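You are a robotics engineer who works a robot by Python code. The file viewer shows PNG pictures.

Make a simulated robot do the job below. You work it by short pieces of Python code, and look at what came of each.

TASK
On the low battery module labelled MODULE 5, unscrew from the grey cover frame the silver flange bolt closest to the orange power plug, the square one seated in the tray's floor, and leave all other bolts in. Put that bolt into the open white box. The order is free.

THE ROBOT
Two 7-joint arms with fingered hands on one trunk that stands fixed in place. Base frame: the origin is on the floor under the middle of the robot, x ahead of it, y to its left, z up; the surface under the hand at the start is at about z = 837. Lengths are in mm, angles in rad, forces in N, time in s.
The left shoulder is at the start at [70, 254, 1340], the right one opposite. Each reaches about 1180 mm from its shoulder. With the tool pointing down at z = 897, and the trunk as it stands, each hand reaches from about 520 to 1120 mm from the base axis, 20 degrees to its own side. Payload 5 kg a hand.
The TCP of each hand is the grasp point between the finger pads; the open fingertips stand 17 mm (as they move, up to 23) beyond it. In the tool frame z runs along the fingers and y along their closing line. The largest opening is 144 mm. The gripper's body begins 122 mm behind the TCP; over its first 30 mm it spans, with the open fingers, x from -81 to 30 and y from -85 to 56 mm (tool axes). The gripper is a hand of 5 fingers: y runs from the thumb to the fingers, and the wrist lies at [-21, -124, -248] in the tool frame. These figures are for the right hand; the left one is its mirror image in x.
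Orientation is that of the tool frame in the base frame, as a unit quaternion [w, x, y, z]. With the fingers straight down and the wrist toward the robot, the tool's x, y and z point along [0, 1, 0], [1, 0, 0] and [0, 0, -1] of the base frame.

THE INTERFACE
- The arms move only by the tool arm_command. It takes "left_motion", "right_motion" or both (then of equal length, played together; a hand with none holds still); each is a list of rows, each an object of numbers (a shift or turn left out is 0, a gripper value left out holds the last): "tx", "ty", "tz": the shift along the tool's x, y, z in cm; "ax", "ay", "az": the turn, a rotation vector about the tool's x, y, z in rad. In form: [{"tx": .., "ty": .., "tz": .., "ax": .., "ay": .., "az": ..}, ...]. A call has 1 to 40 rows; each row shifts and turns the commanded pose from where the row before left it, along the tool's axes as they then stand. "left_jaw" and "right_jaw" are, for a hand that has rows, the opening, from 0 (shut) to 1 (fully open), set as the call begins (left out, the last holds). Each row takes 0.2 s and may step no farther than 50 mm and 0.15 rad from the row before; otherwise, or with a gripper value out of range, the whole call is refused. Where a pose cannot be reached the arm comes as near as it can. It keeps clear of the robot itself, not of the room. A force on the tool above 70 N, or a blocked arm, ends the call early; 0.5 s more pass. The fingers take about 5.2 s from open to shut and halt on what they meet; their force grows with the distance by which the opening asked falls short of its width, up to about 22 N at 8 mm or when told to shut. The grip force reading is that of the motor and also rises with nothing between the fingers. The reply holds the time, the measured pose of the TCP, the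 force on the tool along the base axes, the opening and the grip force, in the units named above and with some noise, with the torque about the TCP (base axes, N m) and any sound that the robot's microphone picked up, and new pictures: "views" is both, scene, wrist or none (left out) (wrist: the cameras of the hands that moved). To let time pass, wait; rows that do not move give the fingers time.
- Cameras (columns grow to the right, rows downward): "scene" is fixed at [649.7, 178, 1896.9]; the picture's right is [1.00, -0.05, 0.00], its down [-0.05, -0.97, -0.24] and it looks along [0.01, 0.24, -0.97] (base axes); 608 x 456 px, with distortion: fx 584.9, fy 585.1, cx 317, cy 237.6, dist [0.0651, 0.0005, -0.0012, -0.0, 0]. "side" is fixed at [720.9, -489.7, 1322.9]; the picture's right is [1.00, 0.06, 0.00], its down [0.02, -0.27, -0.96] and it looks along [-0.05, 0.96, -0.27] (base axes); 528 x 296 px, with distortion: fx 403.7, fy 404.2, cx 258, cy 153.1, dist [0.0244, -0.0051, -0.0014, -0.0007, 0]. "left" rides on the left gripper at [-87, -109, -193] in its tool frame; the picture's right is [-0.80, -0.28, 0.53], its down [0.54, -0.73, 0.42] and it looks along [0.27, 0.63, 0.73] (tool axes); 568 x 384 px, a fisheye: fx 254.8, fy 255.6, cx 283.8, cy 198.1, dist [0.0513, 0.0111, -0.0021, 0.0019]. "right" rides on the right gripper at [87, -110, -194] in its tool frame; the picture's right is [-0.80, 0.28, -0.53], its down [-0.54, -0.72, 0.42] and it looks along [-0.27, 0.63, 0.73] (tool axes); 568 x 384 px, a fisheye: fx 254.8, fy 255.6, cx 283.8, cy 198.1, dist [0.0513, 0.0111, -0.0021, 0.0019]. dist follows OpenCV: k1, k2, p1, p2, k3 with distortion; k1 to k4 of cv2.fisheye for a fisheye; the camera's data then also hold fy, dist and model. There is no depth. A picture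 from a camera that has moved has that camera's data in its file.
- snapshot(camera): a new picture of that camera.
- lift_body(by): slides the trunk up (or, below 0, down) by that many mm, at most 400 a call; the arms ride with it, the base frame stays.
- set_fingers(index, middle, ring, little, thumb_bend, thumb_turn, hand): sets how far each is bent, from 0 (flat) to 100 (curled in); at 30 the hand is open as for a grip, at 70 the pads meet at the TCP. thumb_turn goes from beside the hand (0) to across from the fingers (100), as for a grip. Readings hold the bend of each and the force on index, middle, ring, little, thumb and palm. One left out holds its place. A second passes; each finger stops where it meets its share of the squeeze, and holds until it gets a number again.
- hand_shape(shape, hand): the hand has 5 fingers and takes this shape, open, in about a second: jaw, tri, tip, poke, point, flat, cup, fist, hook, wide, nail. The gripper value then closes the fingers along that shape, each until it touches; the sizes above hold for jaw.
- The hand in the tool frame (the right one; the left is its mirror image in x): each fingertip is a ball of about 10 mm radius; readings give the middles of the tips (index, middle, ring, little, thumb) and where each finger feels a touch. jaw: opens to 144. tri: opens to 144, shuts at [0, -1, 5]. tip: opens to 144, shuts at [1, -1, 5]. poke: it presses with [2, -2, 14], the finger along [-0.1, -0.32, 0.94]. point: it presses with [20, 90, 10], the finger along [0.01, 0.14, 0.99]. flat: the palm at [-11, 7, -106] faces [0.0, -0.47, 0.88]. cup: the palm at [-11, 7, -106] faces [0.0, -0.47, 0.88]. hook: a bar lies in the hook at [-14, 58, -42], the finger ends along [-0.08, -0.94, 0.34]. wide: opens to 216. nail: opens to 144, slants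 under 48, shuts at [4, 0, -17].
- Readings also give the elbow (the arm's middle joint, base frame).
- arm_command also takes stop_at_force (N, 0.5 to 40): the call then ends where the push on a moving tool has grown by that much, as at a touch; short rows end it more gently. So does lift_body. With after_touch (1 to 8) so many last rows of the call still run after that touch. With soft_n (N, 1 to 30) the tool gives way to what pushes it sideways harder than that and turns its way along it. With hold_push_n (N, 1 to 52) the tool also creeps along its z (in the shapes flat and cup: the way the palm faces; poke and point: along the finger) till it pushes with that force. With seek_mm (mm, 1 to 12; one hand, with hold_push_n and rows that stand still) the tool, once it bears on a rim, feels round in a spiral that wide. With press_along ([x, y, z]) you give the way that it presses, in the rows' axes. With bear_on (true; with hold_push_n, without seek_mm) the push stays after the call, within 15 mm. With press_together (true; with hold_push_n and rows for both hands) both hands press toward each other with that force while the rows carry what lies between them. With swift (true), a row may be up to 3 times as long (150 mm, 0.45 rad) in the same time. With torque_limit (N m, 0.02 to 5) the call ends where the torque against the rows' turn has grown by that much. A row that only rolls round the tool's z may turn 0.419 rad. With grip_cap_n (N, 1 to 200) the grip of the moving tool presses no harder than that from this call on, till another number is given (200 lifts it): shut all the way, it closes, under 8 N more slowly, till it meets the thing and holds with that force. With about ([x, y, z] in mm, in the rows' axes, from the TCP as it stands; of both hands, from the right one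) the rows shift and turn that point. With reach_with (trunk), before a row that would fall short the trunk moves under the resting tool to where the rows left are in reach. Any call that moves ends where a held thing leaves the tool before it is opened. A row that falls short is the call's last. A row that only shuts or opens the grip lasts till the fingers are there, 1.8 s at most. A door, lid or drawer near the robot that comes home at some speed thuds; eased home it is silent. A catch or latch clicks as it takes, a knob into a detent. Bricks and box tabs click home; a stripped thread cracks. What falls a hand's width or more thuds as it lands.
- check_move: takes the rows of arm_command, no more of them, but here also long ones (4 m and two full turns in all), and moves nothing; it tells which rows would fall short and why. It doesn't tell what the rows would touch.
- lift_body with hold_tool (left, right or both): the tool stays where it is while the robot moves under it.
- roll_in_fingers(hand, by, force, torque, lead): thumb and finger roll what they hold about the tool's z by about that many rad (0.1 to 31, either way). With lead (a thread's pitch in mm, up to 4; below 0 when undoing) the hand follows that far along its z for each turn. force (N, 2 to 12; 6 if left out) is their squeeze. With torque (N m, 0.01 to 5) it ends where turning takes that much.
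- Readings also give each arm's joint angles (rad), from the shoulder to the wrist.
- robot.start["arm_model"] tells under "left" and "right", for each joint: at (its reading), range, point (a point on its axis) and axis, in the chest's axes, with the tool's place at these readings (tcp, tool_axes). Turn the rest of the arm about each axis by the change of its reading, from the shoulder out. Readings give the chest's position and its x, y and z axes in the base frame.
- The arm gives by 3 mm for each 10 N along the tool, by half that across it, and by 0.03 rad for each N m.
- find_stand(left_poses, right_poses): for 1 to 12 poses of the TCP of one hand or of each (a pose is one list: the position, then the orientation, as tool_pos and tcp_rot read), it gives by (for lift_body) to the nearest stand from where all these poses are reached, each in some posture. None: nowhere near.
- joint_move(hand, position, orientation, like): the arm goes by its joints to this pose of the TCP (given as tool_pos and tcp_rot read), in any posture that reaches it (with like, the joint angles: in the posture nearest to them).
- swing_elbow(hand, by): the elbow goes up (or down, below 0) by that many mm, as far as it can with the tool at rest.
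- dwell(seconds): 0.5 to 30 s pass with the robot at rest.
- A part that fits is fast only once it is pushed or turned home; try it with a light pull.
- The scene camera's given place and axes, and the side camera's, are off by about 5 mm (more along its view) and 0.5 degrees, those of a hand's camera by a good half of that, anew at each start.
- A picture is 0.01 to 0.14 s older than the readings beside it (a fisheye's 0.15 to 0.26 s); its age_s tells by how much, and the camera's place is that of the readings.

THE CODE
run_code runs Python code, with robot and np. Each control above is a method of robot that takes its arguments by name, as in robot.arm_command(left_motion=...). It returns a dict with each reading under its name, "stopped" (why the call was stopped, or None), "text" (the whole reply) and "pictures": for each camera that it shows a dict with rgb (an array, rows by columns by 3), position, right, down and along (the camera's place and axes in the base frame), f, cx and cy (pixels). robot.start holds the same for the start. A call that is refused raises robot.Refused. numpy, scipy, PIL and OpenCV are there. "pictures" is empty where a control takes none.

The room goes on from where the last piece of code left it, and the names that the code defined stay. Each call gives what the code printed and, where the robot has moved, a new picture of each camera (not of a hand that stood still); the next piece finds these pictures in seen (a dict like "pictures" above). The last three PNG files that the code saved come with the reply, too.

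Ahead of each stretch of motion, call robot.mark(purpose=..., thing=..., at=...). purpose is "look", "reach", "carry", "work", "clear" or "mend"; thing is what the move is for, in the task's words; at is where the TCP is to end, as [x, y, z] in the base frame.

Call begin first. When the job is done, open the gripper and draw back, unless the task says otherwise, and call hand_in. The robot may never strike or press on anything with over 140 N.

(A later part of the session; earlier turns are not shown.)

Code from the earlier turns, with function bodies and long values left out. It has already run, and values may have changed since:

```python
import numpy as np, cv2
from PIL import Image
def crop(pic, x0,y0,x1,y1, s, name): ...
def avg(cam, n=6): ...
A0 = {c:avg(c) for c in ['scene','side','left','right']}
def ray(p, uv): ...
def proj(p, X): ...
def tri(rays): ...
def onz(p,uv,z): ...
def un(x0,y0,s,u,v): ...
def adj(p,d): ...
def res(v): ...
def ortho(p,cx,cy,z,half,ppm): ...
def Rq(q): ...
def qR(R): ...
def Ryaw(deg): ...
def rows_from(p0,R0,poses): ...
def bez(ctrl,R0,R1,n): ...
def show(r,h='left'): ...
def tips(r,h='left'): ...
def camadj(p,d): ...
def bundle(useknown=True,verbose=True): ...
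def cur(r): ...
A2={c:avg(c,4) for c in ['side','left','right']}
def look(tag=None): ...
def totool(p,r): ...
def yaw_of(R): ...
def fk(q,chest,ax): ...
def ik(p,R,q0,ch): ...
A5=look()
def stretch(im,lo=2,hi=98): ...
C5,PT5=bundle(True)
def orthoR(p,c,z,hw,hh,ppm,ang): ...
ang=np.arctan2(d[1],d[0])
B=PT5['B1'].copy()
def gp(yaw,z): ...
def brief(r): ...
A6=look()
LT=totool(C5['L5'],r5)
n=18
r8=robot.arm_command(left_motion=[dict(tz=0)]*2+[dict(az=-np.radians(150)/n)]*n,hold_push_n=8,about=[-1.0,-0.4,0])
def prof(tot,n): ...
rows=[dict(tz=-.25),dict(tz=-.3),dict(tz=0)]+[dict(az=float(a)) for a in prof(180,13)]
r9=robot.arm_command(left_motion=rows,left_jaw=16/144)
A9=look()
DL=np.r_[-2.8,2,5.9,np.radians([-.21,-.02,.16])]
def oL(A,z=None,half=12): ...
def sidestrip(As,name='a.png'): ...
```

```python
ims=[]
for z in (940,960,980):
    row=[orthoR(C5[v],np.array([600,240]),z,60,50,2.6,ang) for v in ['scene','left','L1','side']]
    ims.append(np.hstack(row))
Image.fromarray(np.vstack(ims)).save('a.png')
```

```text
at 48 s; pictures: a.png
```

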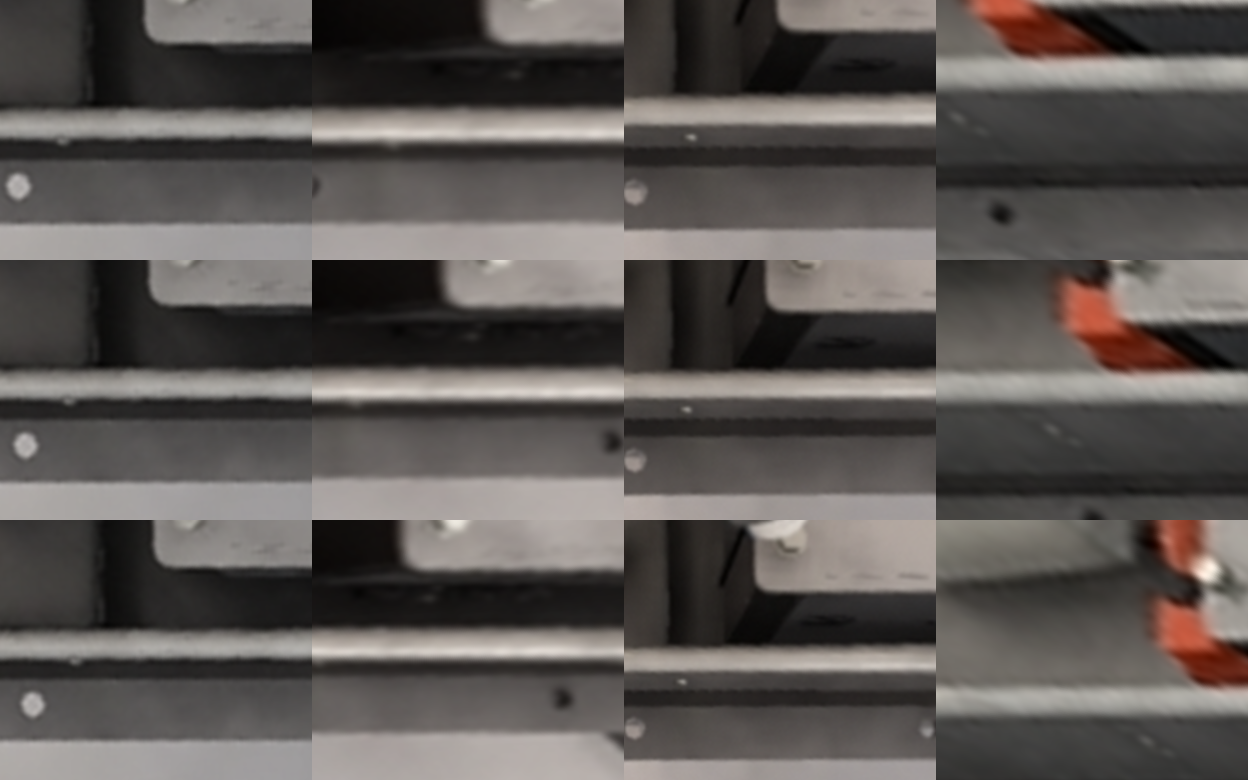

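```python
robot.mark(purpose='mend',thing='silver flange bolt closest to the orange power plug',at=[648,263,990])
r=robot.arm_command(left_motion=[dict(tz=-.6),dict(tz=-1.2),dict(tz=-.6)])
r=robot.hand_shape(shape='nail',hand='left'); brief(r)
r10=robot.arm_command(left_motion=[dict(tz=0)]*14+[dict(tx=.03,tz=.1)]*10,left_jaw=21/144,grip_cap_n=200); brief(r10)
A10={c:avg(c,4) for c in ['side','left']}
crop(A10['left'],235,195,335,305,10,'a.png')
crop(A10['side'],205,170,285,235,14,'b.png')
```

```text
t 49.6 stop None 
 pos [648.4 268.3 995.3] yaw -168.1 z-axis [-0.003 -0.    -1.   ] bolt in tool [ 2.4  0.9 34.6] 
 F [0.3, 0.1, 0.3] None T [0.04, 0.01, -0.02] open 129.7 grip 0.0 ff [0.0, 0.1, 0.0, 0.0, 0.0, 0.1] 
 tips [0.0, 80.2, 4.1] [-0.1, -81.7, 2.9] touch None []
t 57.0 stop None 
 pos [649.7 262.9 985.8] yaw -168.1 z-axis [-0.003 -0.    -1.   ] bolt in tool [-3.2  1.1 25.1] 
 F [-0.7, 0.4, -0.5] None T [0.01, 0.02, 0.0] open 21.7 grip 0.0 ff [0.0, 0.0, 0.0, 0.0, 0.1, 0.0] 
 tips [-4.3, 21.2, -16.4] [-3.3, -21.8, -18.1] touch None []
at 57 s; pictures: scene, left, side, a.png, b.png
```

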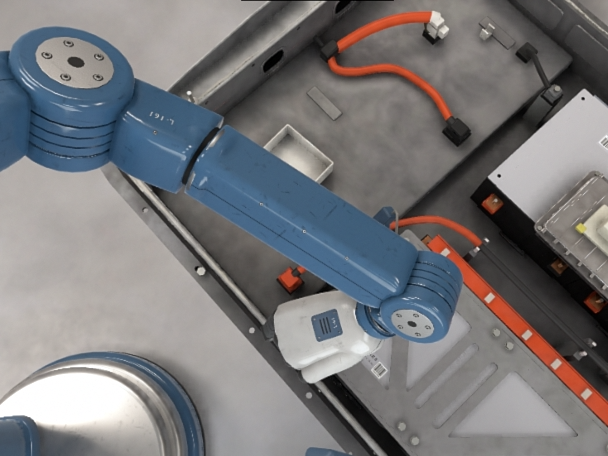

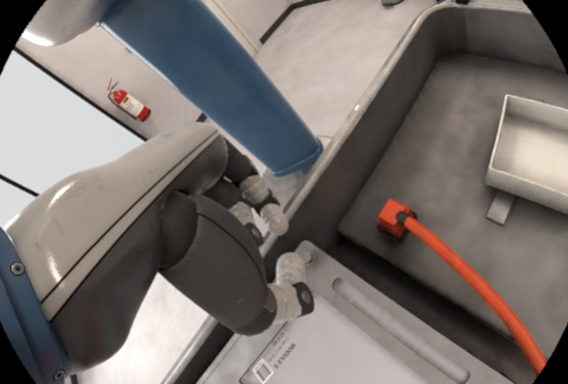

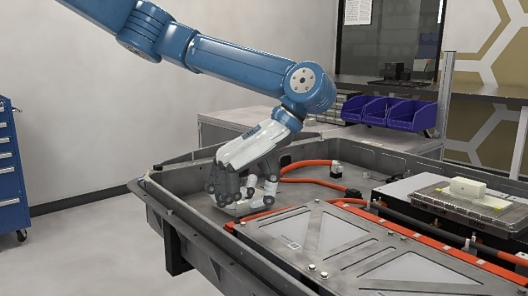

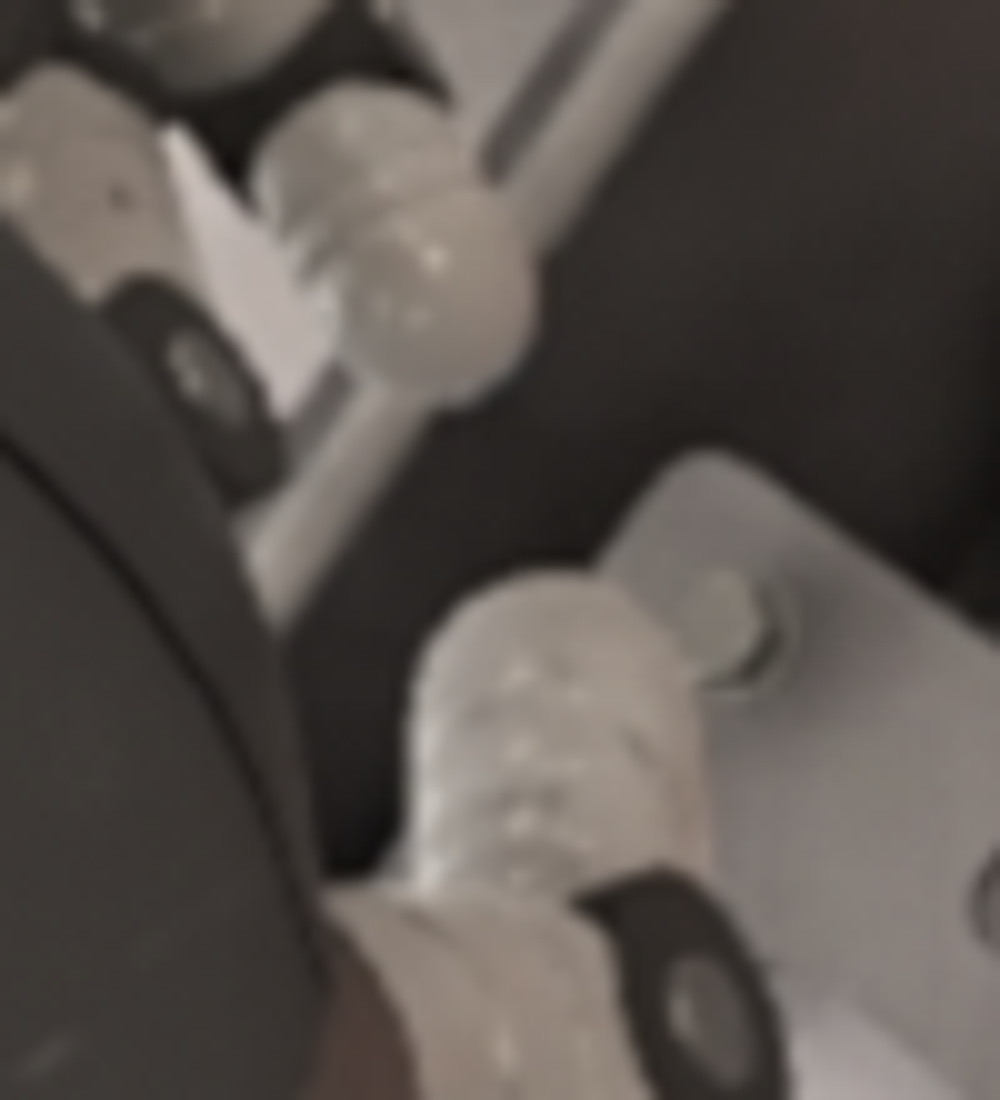

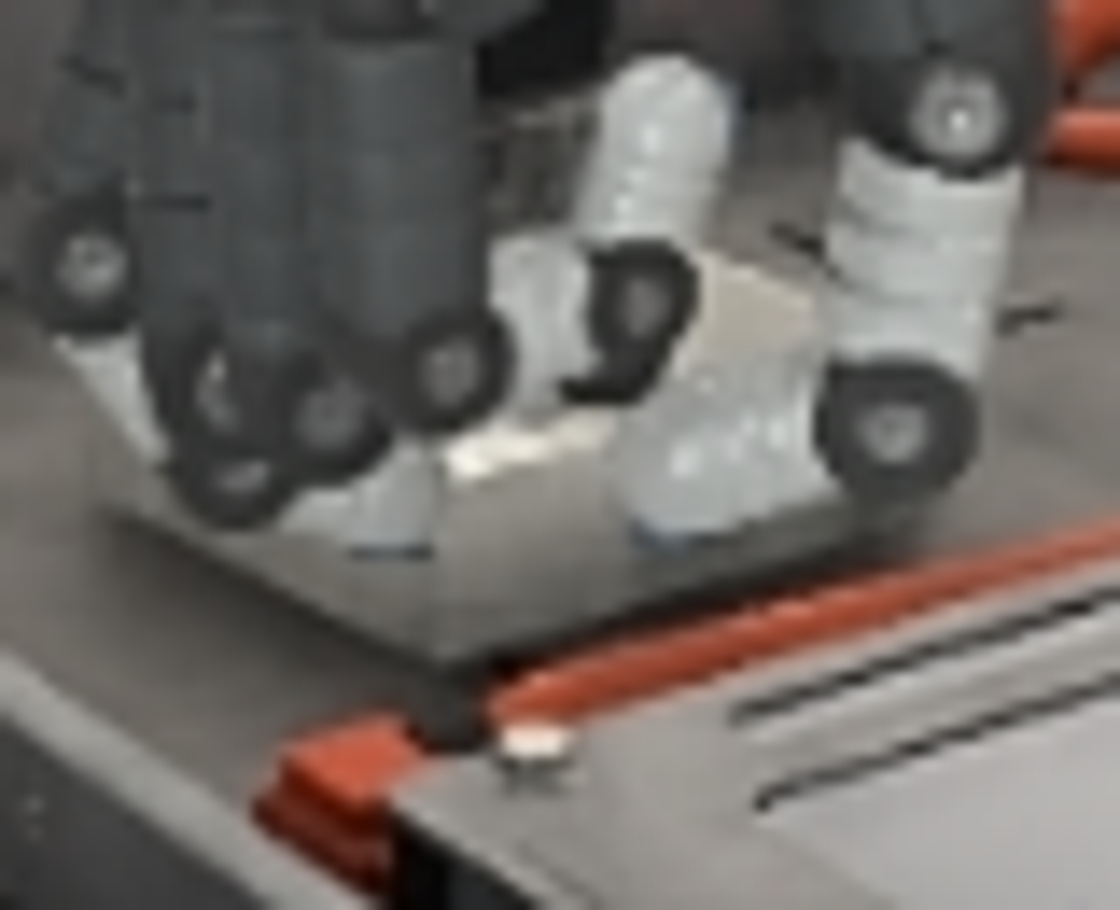

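```python
pin=np.array([-3.8,-0.3,0])
pc,Rc=cur(r10)
g,Rg=gp(-198,950.5)
rows=rows_from(pc,Rc,bez([pc,g+[0,0,15],g],Rc,Rg,8))+[dict(tz=.06)]*10
ck=robot.check_move(left_motion=rows)['text']; print(ck)
if ck.startswith('every row'):
    robot.mark(purpose='reach',thing='silver flange bolt closest to the orange power plug',at=[float(g[0]),float(g[1]),948.0])
    r11=robot.arm_command(left_motion=rows,stop_at_force=2.2); brief(r11); print(r11['left_joint angles'])
def look():
    A={c:avg(c,4) for c in ['side','left']}
    crop(A['left'],245,200,325,290,11,'a.png')
    crop(A['side'],210,190,280,240,15,'b.png')
    return A
A11=look()
```

```text
every row is in reach
left fingertips at the last pose, as now bent (base frame): [[626.0, 273.0, 961.0], [646.0, 249.0, 1012.0], [644.0, 226.0, 1023.0], [639.0, 211.0, 1033.0], [667.0, 259.0, 963.0]]
t 61.2 stop stopped in row 18 (left hand): the force on the tool changed by as much as was asked; the commanded pose now lies on the row's line, as far along as the tool got 
 pos [646.3 262.9 946.2] yaw 162.0 z-axis [ 0.001 -0.002 -1.   ] bolt in tool [ -3.2  -0.6 -14.5] 
 F [0.9, -0.2, 0.7] None T [-0.01, -0.03, 0.01] open 22.0 grip 0.0 ff [0.0, 0.0, 0.0, 0.1, 0.0, 0.1] 
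 tips [-4.3, 21.2, -16.4] [-3.3, -21.8, -18.1] touch None []
[1.002, 0.506, -1.478, 1.199, 1.417, -1.81, -2.73]
at 61 s; pictures: scene, left, side, a.png, b.png
```

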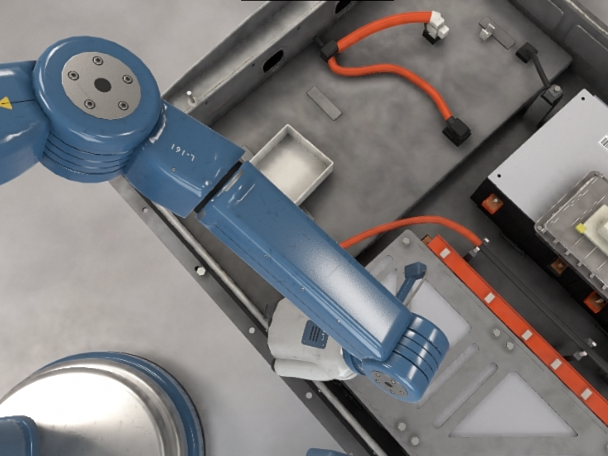

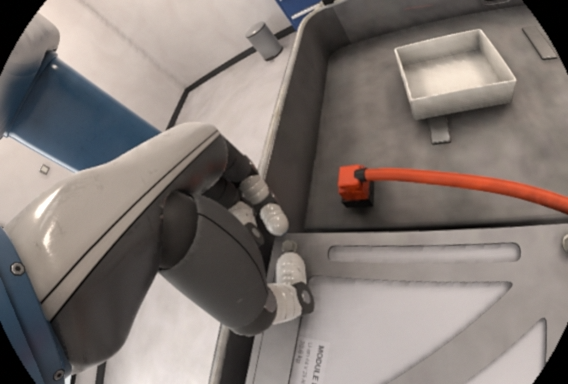

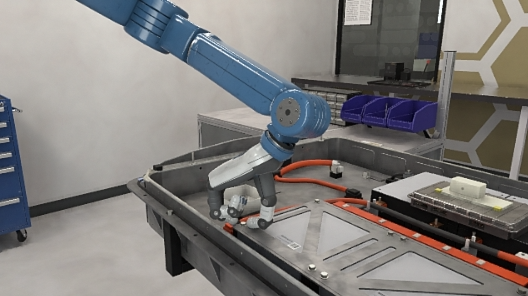

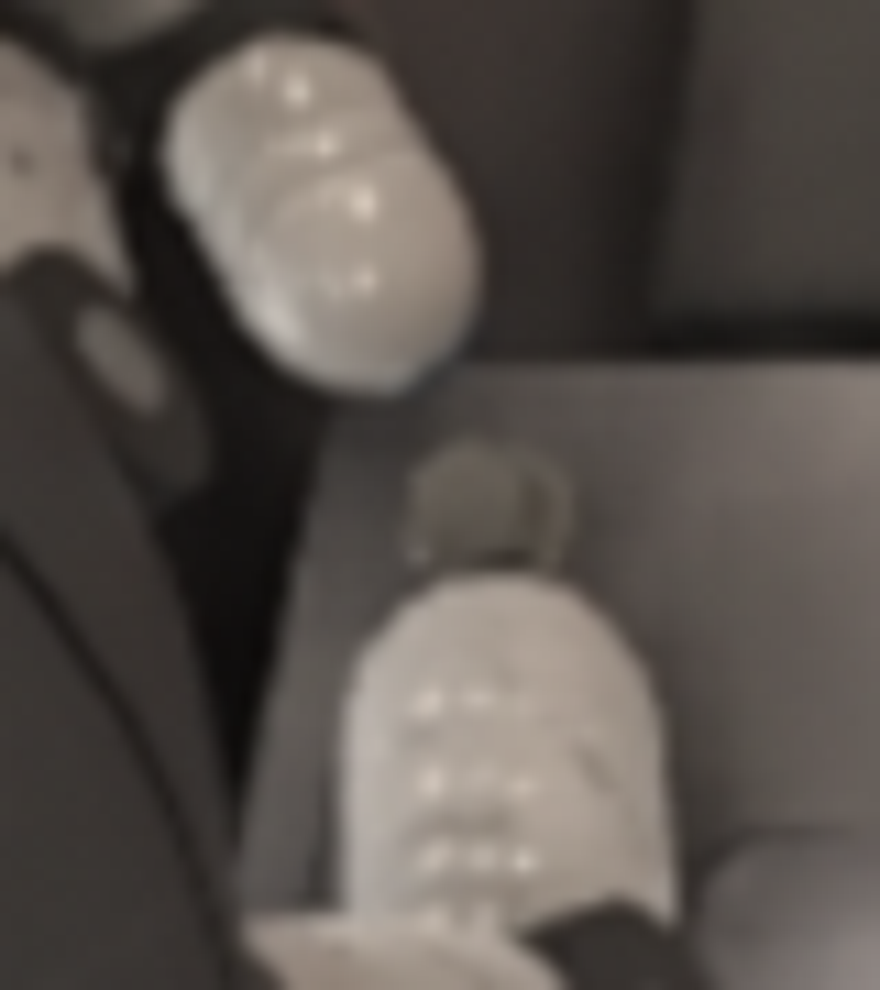

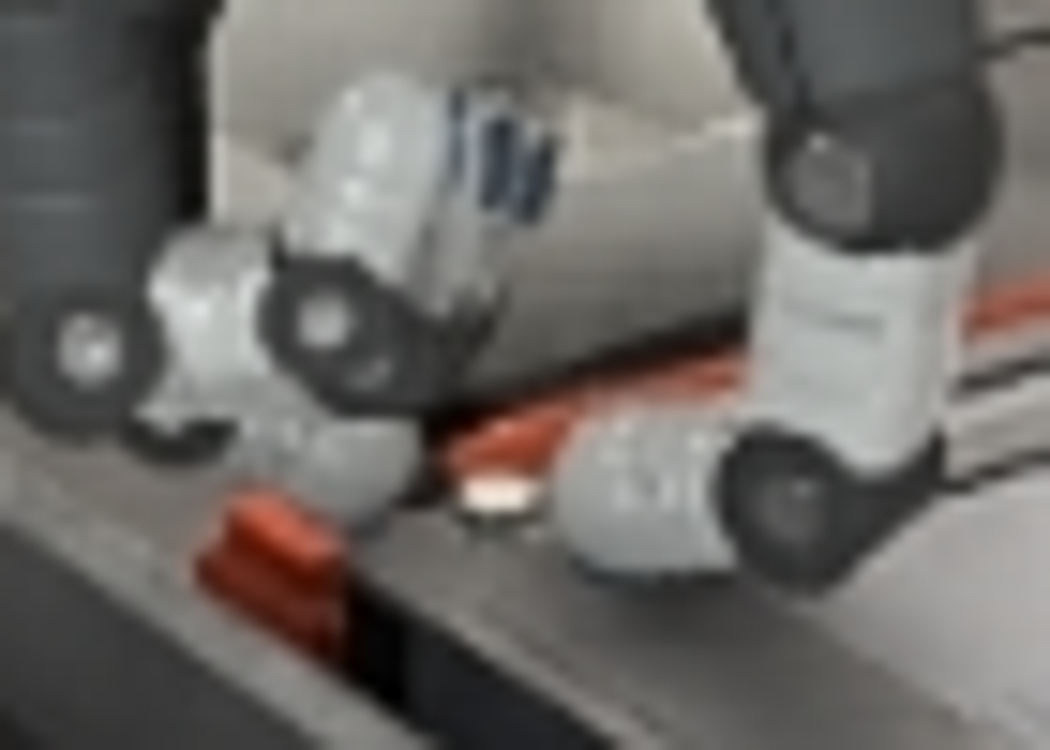

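```python
print('bolt',[onz(LT,un(245,200,11,463,503),z).round(1) for z in (-14.5,)],'index',onz(LT,un(245,200,11,368,278),-16.4).round(1),'thumb',onz(LT,un(245,200,11,503,722),-18.1).round(1))
robot.mark(purpose='work',thing='silver flange bolt closest to the orange power plug',at=[646.3,262.9,949])
r12=robot.arm_command(left_motion=[dict(tz=-.27)]+[dict(tz=0)]*8,left_jaw=0,grip_cap_n=200); brief(r12)
A12=look()
```

```text
bolt [array([ -4.4,  -2. , -14.5])] index [ -3.9  19.7 -16.4] thumb [ -3.2 -21.8 -18.1]
t 63.5 stop None 
 pos [645.6 263.1 951. ] yaw 162.0 z-axis [ 0.001 -0.002 -1.   ] bolt in tool [-3.2 -1.3 -9.7] 
 F [-0.7, 0.3, 2.5] [-0.07, -0.17, 1.25] T [-0.01, 0.0, 0.05] open 2.1 grip 13.0 ff [10.4, 0.1, 0.0, 0.1, 9.6, 0.0] 
 tips [-4.7, 10.4, -15.1] [-3.0, -13.8, -17.9] touch [[-1.6, 3.1, -8.1], None, None, None, [-1.1, -7.1, -7.5]] []
at 63 s; pictures: scene, left, side, a.png, b.png
```

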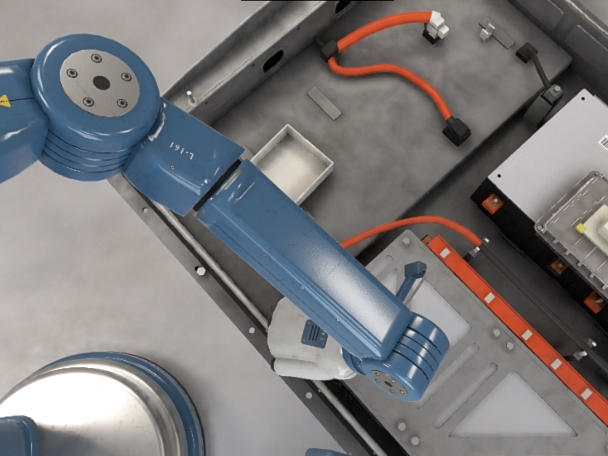

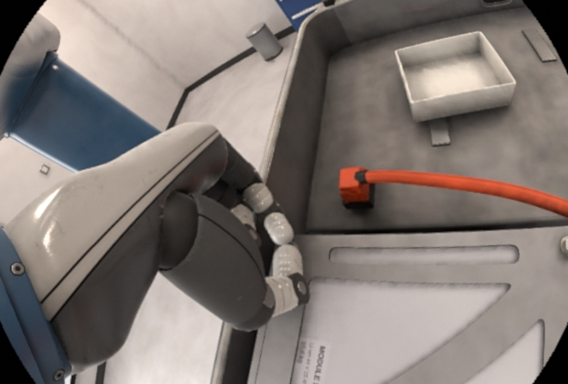

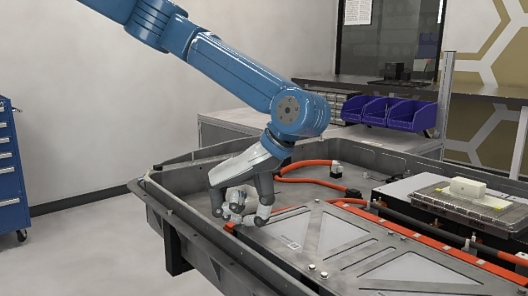

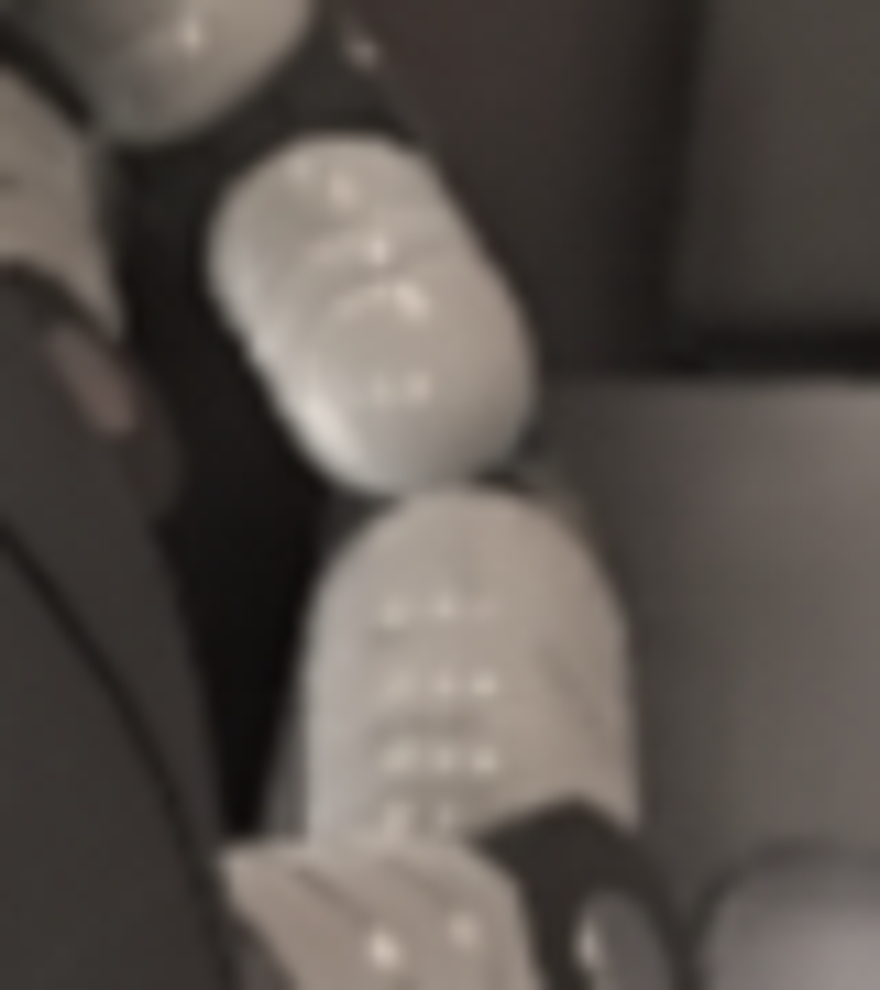

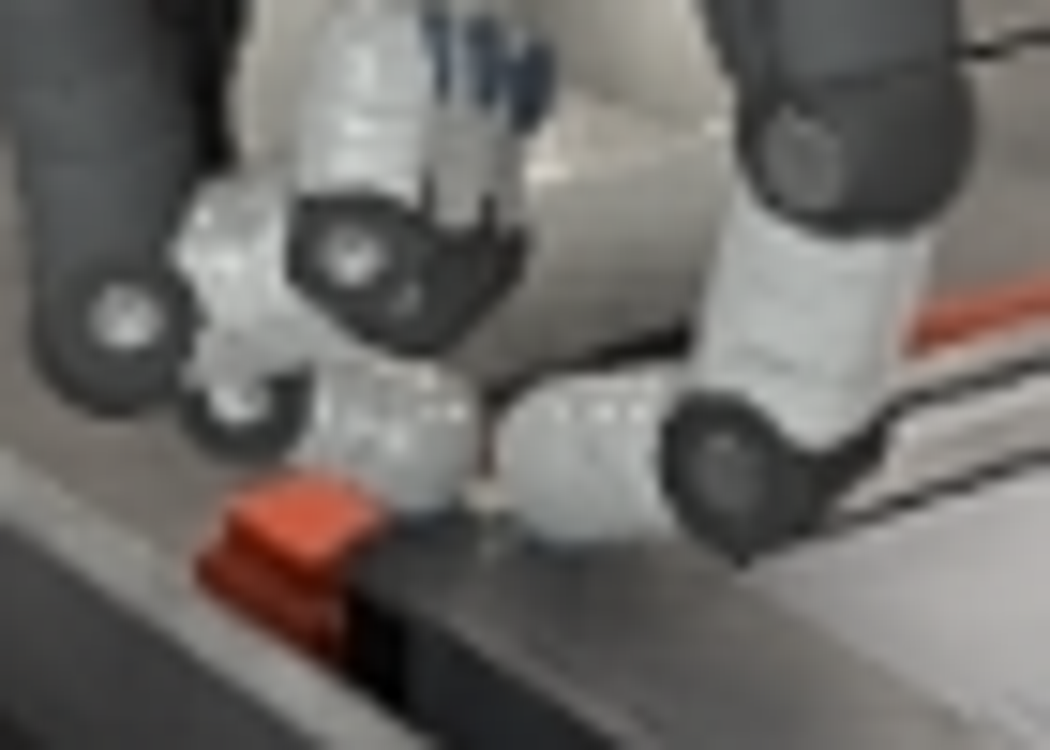

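```python
AB=[-3.2,-1.7,0]
r13=robot.arm_command(left_motion=[dict(tz=0)]*3+[dict(az=-np.radians(5))]*6,hold_push_n=6,about=AB); brief(r13)
A13=look()
```

```text
t 65.7 stop None 
 pos [647.9 261.3 951.6] yaw -168.1 z-axis [ 0.005  0.006 -1.   ] bolt in tool [-4.4 -1.  -9. ] 
 F [1.3, -1.5, 5.6] None T [0.06, -0.02, -0.08] open 0.4 grip 22.0 ff [19.1, 0.0, 0.1, 0.1, 22.6, 0.0] 
 tips [-13.7, 8.5, -15.8] [-1.4, -13.3, -17.5] touch [[-5.8, 3.0, -6.2], None, None, None, [-3.8, -7.3, -7.1]] []
at 66 s; pictures: scene, left, side, a.png, b.png
```

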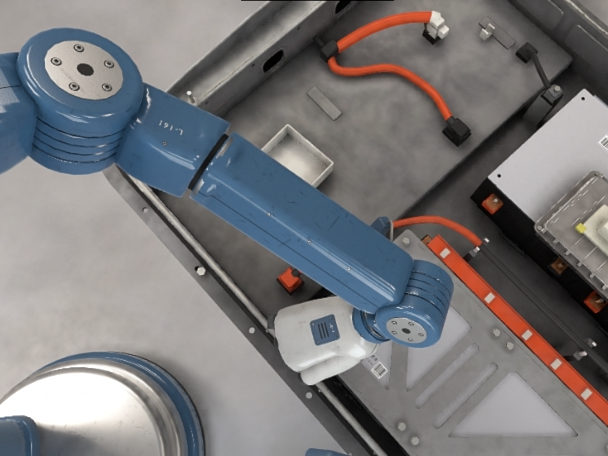

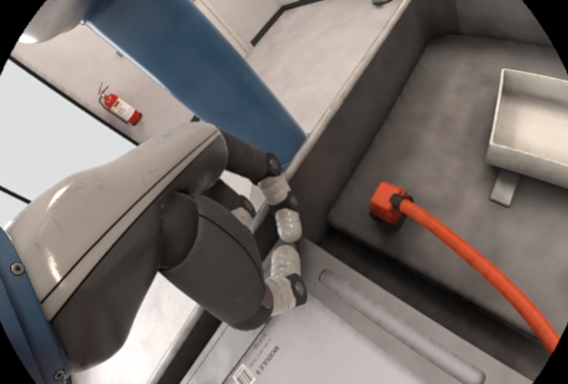

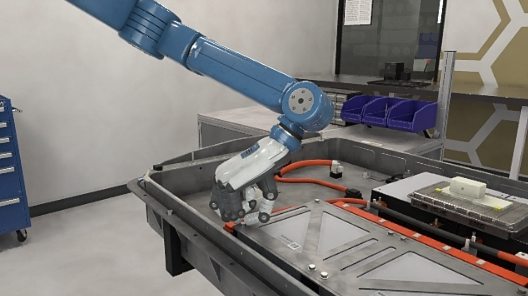

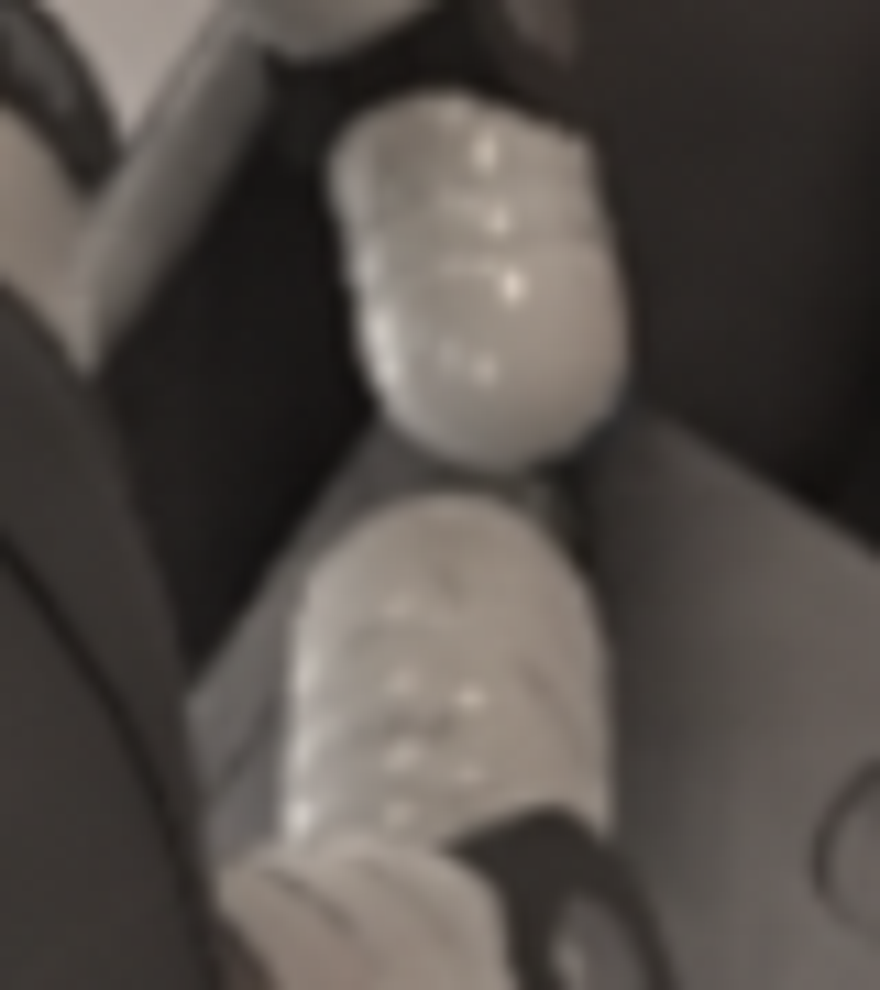

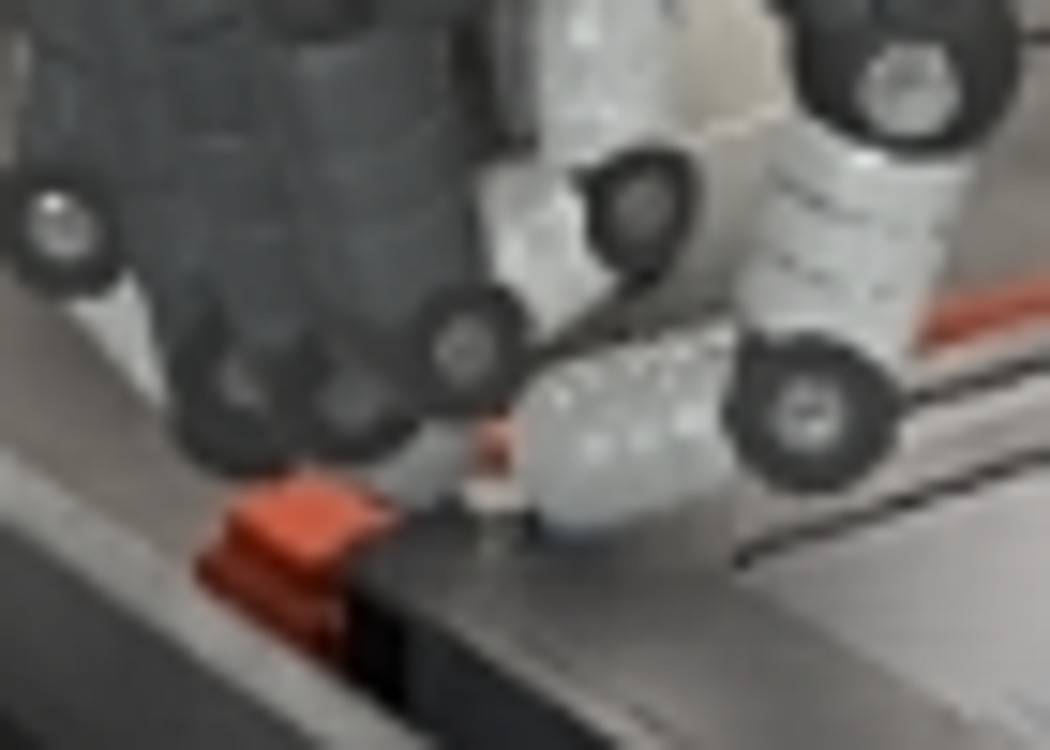

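```python
def feel(n=5):
    R=[robot.dwell(seconds=0.5) for i in range(n)]
    pc=np.mean([r['left_tool_pos'] for r in R],0); Rc=Rq(R[-1]['left_tcp_rot'])
    F=np.mean([r.get('left_mean force',r['left_ft_force']) for r in R],0)
    print('pos',pc.round(1),'yaw %.1f'%yaw_of(Rc),'bolt in tool',Rc.inv().apply(B-pc).round(1),'F tool',Rc.inv().apply(F).round(1),'Tz',[r['left_wrist_torque'][2] for r in R])
    for i in (0,4):
        t=[r['left_touch'][i] for r in R if r.get('left_touch') and r['left_touch'][i] is not None]
        print(i,'tip',R[-1]['left_fingertips'][i],'touch',np.mean(t,0).round(1) if t else None,np.std(t,0).round(1) if t else None,'f',np.mean([r['left_finger forces'][i] for r in R]).round(1))
    return R[-1]
r14=feel(5); brief(r14)
```

```text
pos [646.4 261.3 950.4] yaw -168.1 bolt in tool [ -4.1  -2.5 -10.3] F tool [ 0.2  0.3 -7.6] Tz [-0.04, 0.03, 0.04, 0.02, -0.02]
0 tip [-5.1, 11.0, -15.9] touch [-4.7  2.9 -8.3] [0.6 0.3 0.6] f 23.2
4 tip [-3.5, -14.7, -17.0] touch [-2.9 -7.3 -6.7] [0.2 0.6 0.5] f 21.8
t 68.2 stop None 
 pos [646.4 261.3 950.4] yaw -168.1 z-axis [ 0.007  0.002 -1.   ] bolt in tool [ -4.1  -2.4 -10.3] 
 F [-0.3, -1.3, 7.8] [-1.04, -0.77, 7.93] T [0.02, -0.01, -0.02] open 1.0 grip 21.7 ff [23.9, 0.1, 0.0, 0.0, 21.6, 0.0] 
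 tips [-5.1, 11.0, -15.9] [-3.5, -14.7, -17.0] touch [[-3.7, 2.6, -8.4], None, None, None, [-2.9, -7.1, -7.3]] []
at 68 s; pictures: scene, side
```

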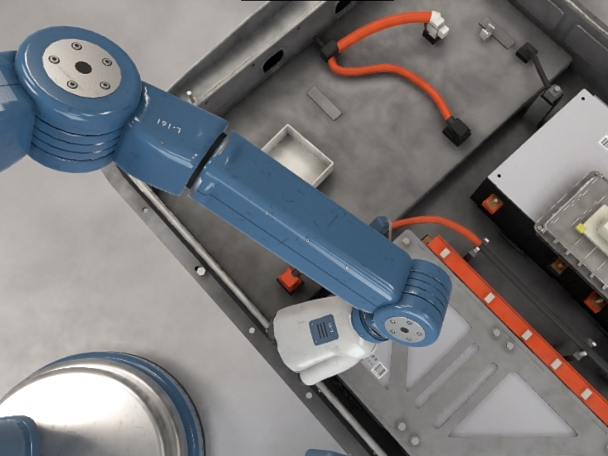

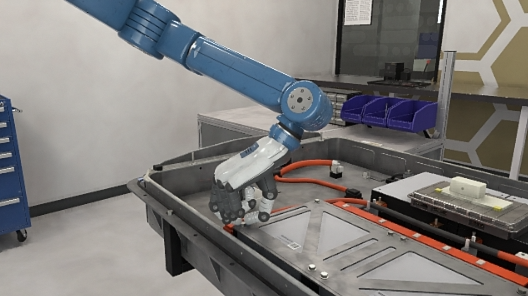

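```python
AB=[-3.9,-2.2,0]
r15=robot.arm_command(left_motion=[dict(az=-np.radians(50/7))]*7,hold_push_n=3,about=AB); brief(r15)
if abs(r15['left_fingertips'][0][0]+5)<2.5 and r15['left_finger forces'][0]>8:
    r15=robot.arm_command(left_motion=[dict(az=-np.radians(70/9))]*9,hold_push_n=2,about=AB); brief(r15)
A15=look()
```

```text
t 70.0 stop None 
 pos [651.5 262.1 952.3] yaw -118.4 z-axis [-0.     0.006 -1.   ] bolt in tool [-5.  -1.6 -8.4] 
 F [1.5, -0.2, 2.9] None T [0.0, 0.0, -0.03] open 0.5 grip 22.3 ff [21.4, 0.1, 0.0, 0.0, 20.6, 0.0] 
 tips [-6.2, 9.9, -14.8] [-3.5, -14.7, -17.0] touch [[-2.9, 2.7, -7.2], None, None, None, [-2.5, -7.1, -5.1]] []
t 72.3 stop None 
 pos [652.7 266.7 952. ] yaw -48.2 z-axis [-0.004 -0.001 -1.   ] bolt in tool [-4.2 -2.6 -8.7] 
 F [1.5, -0.5, 0.8] None T [-0.02, 0.07, -0.03] open 0.0 grip 22.4 ff [20.9, 0.0, 0.1, 0.0, 20.1, 0.1] 
 tips [-6.2, 9.9, -14.8] [-3.7, -13.3, -16.6] touch [[-2.5, 2.6, -6.4], None, None, None, [-2.1, -7.1, -5.9]] []
at 72 s; pictures: scene, left, side, a.png, b.png
```

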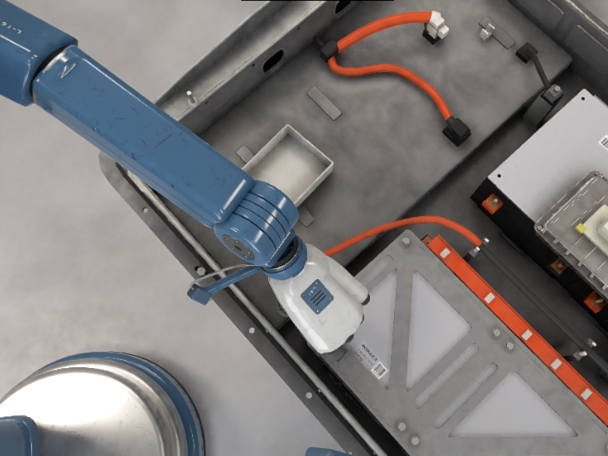

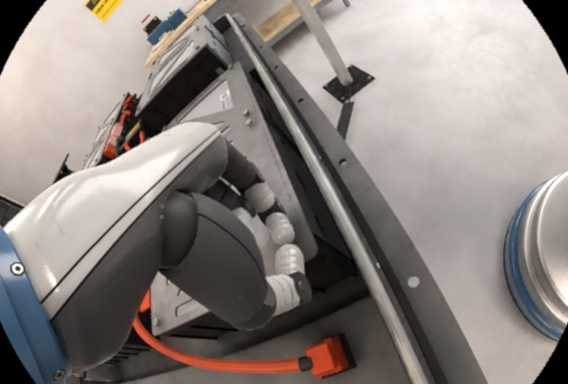

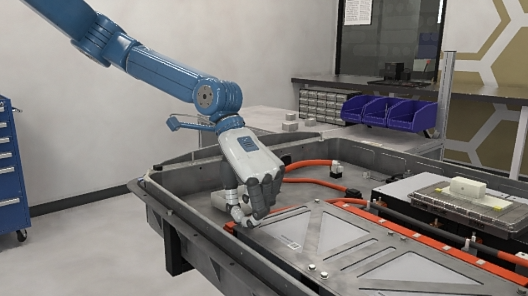

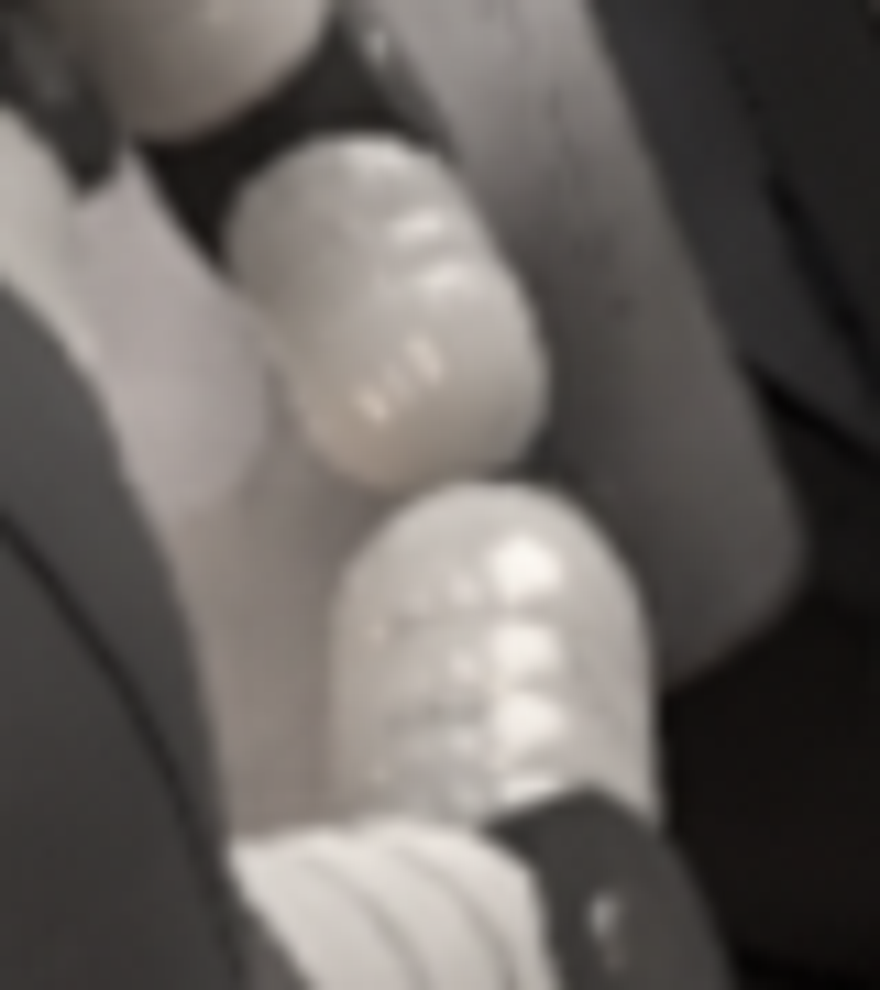

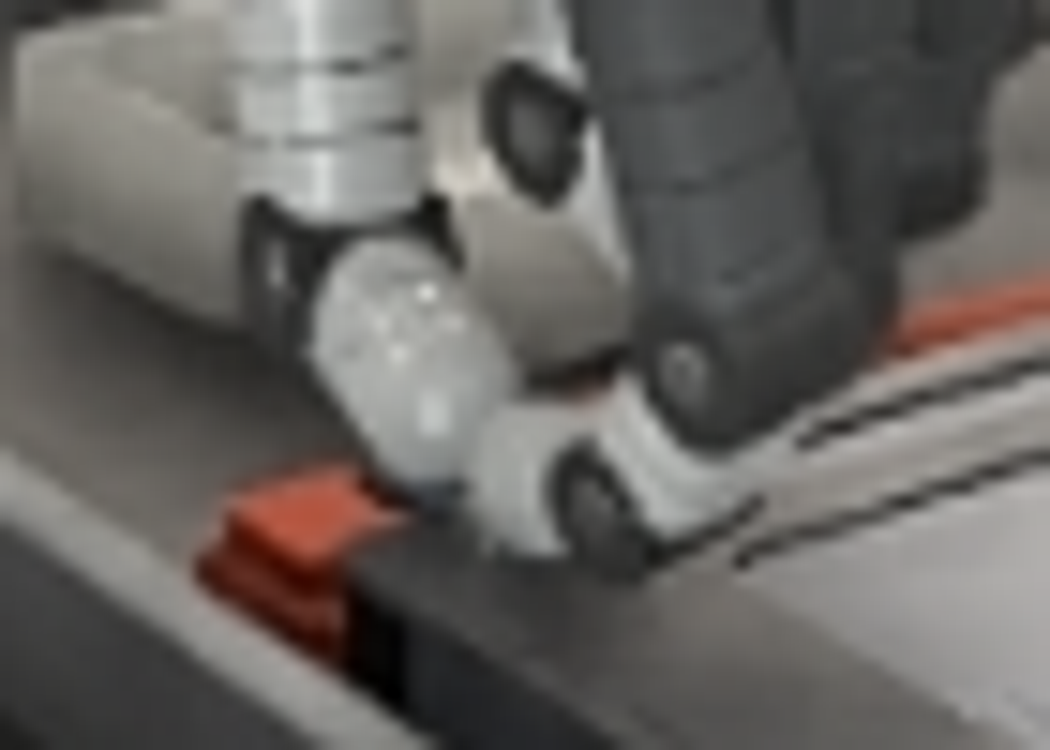

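```python
r=robot.arm_command(left_motion=[dict(az=-np.radians(7.5))]*4,about=AB); brief(r)
rows=[dict(tz=0)]*3+[dict(az=float(a)) for a in prof(180,13)]
try:
    r16=robot.arm_command(left_motion=rows,left_jaw=13/144,about=AB)
except robot.Refused as e:
    print('refused',e)
    rows=[dict(tz=0)]*3+[dict(az=float(a)) for a in prof(180,23)]
    r16=robot.arm_command(left_motion=rows,left_jaw=13/144,about=AB)
brief(r16)
A16=look()
for nm,A in [('A11',A11),('A16',A16)]:
    print(nm); print(A['side']['f32'][219:228,238:248,1].round().astype(int))
sidestrip([A0,A11,A16],'c.png')
```

```text
t 73.4 stop None 
 pos [650.6 269.6 952.1] yaw -17.8 z-axis [ 0.004 -0.002 -1.   ] bolt in tool [-4.5 -1.4 -8.6] 
 F [2.9, 0.2, 2.6] None T [-0.03, -0.02, 0.02] open 0.0 grip 21.9 ff [22.8, 0.0, 0.0, 0.1, 18.8, 0.0] 
 tips [-5.2, 10.0, -15.6] [-3.7, -13.3, -16.6] touch [[-2.5, 3.2, -7.3], None, None, None, [-1.6, -6.6, -6.5]] []
t 78.0 stop None 
 pos [645.7 262.3 951.3] yaw 162.0 z-axis [ 0.006 -0.005 -1.   ] bolt in tool [-4.  -1.1 -9.4] 
 F [-0.4, 0.3, -0.3] None T [0.01, -0.01, 0.0] open 13.4 grip 0.1 ff [0.0, 0.1, 0.0, 0.0, 0.0, 0.1] 
 tips [-3.8, 16.9, -16.5] [-3.2, -17.9, -16.8] touch None []
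A11
[[ 27  20  60  86  93  85  75  70  68 105]
 [ 51  50  86  78  68  63  64  59  72 141]
 [ 36  34  64  99 116 118  97  75  98 150]
 [ 31  24  76 193 207 206 205 160 125 150]
 [ 31  56  91 184 218 215 206 126 106 144]
 [100 104  73  58  96  77  78  75 101 135]
 [ 98 106 112  77  78  76  94 126 116 118]
 [100 103 106  97 108  97  93 100  93  91]
 [104 106 106 108 111 107 102  94  87  84]]
A16
[[125  90  72  98 103  96  96 142 154 162]
 [112  74  95  87  79  75  85 144 154 160]
 [ 79  34  82 124 142 146 132 143 151 156]
 [ 42  33 104 199 204 206 198 159 146 150]
 [ 30  45  72 143 192 186 166 154 142 142]
 [ 73  80  70  45  61  62  64  87 122 137]
 [ 76  86 103  75  81  67  79  86  88 106]
 [ 79  82  93  95 104  83  70  69  68  71]
 [ 85  86  88  92 100  97  78  74  76  69]]
at 78 s; pictures: scene, left, side, a.png, b.png, c.png
```

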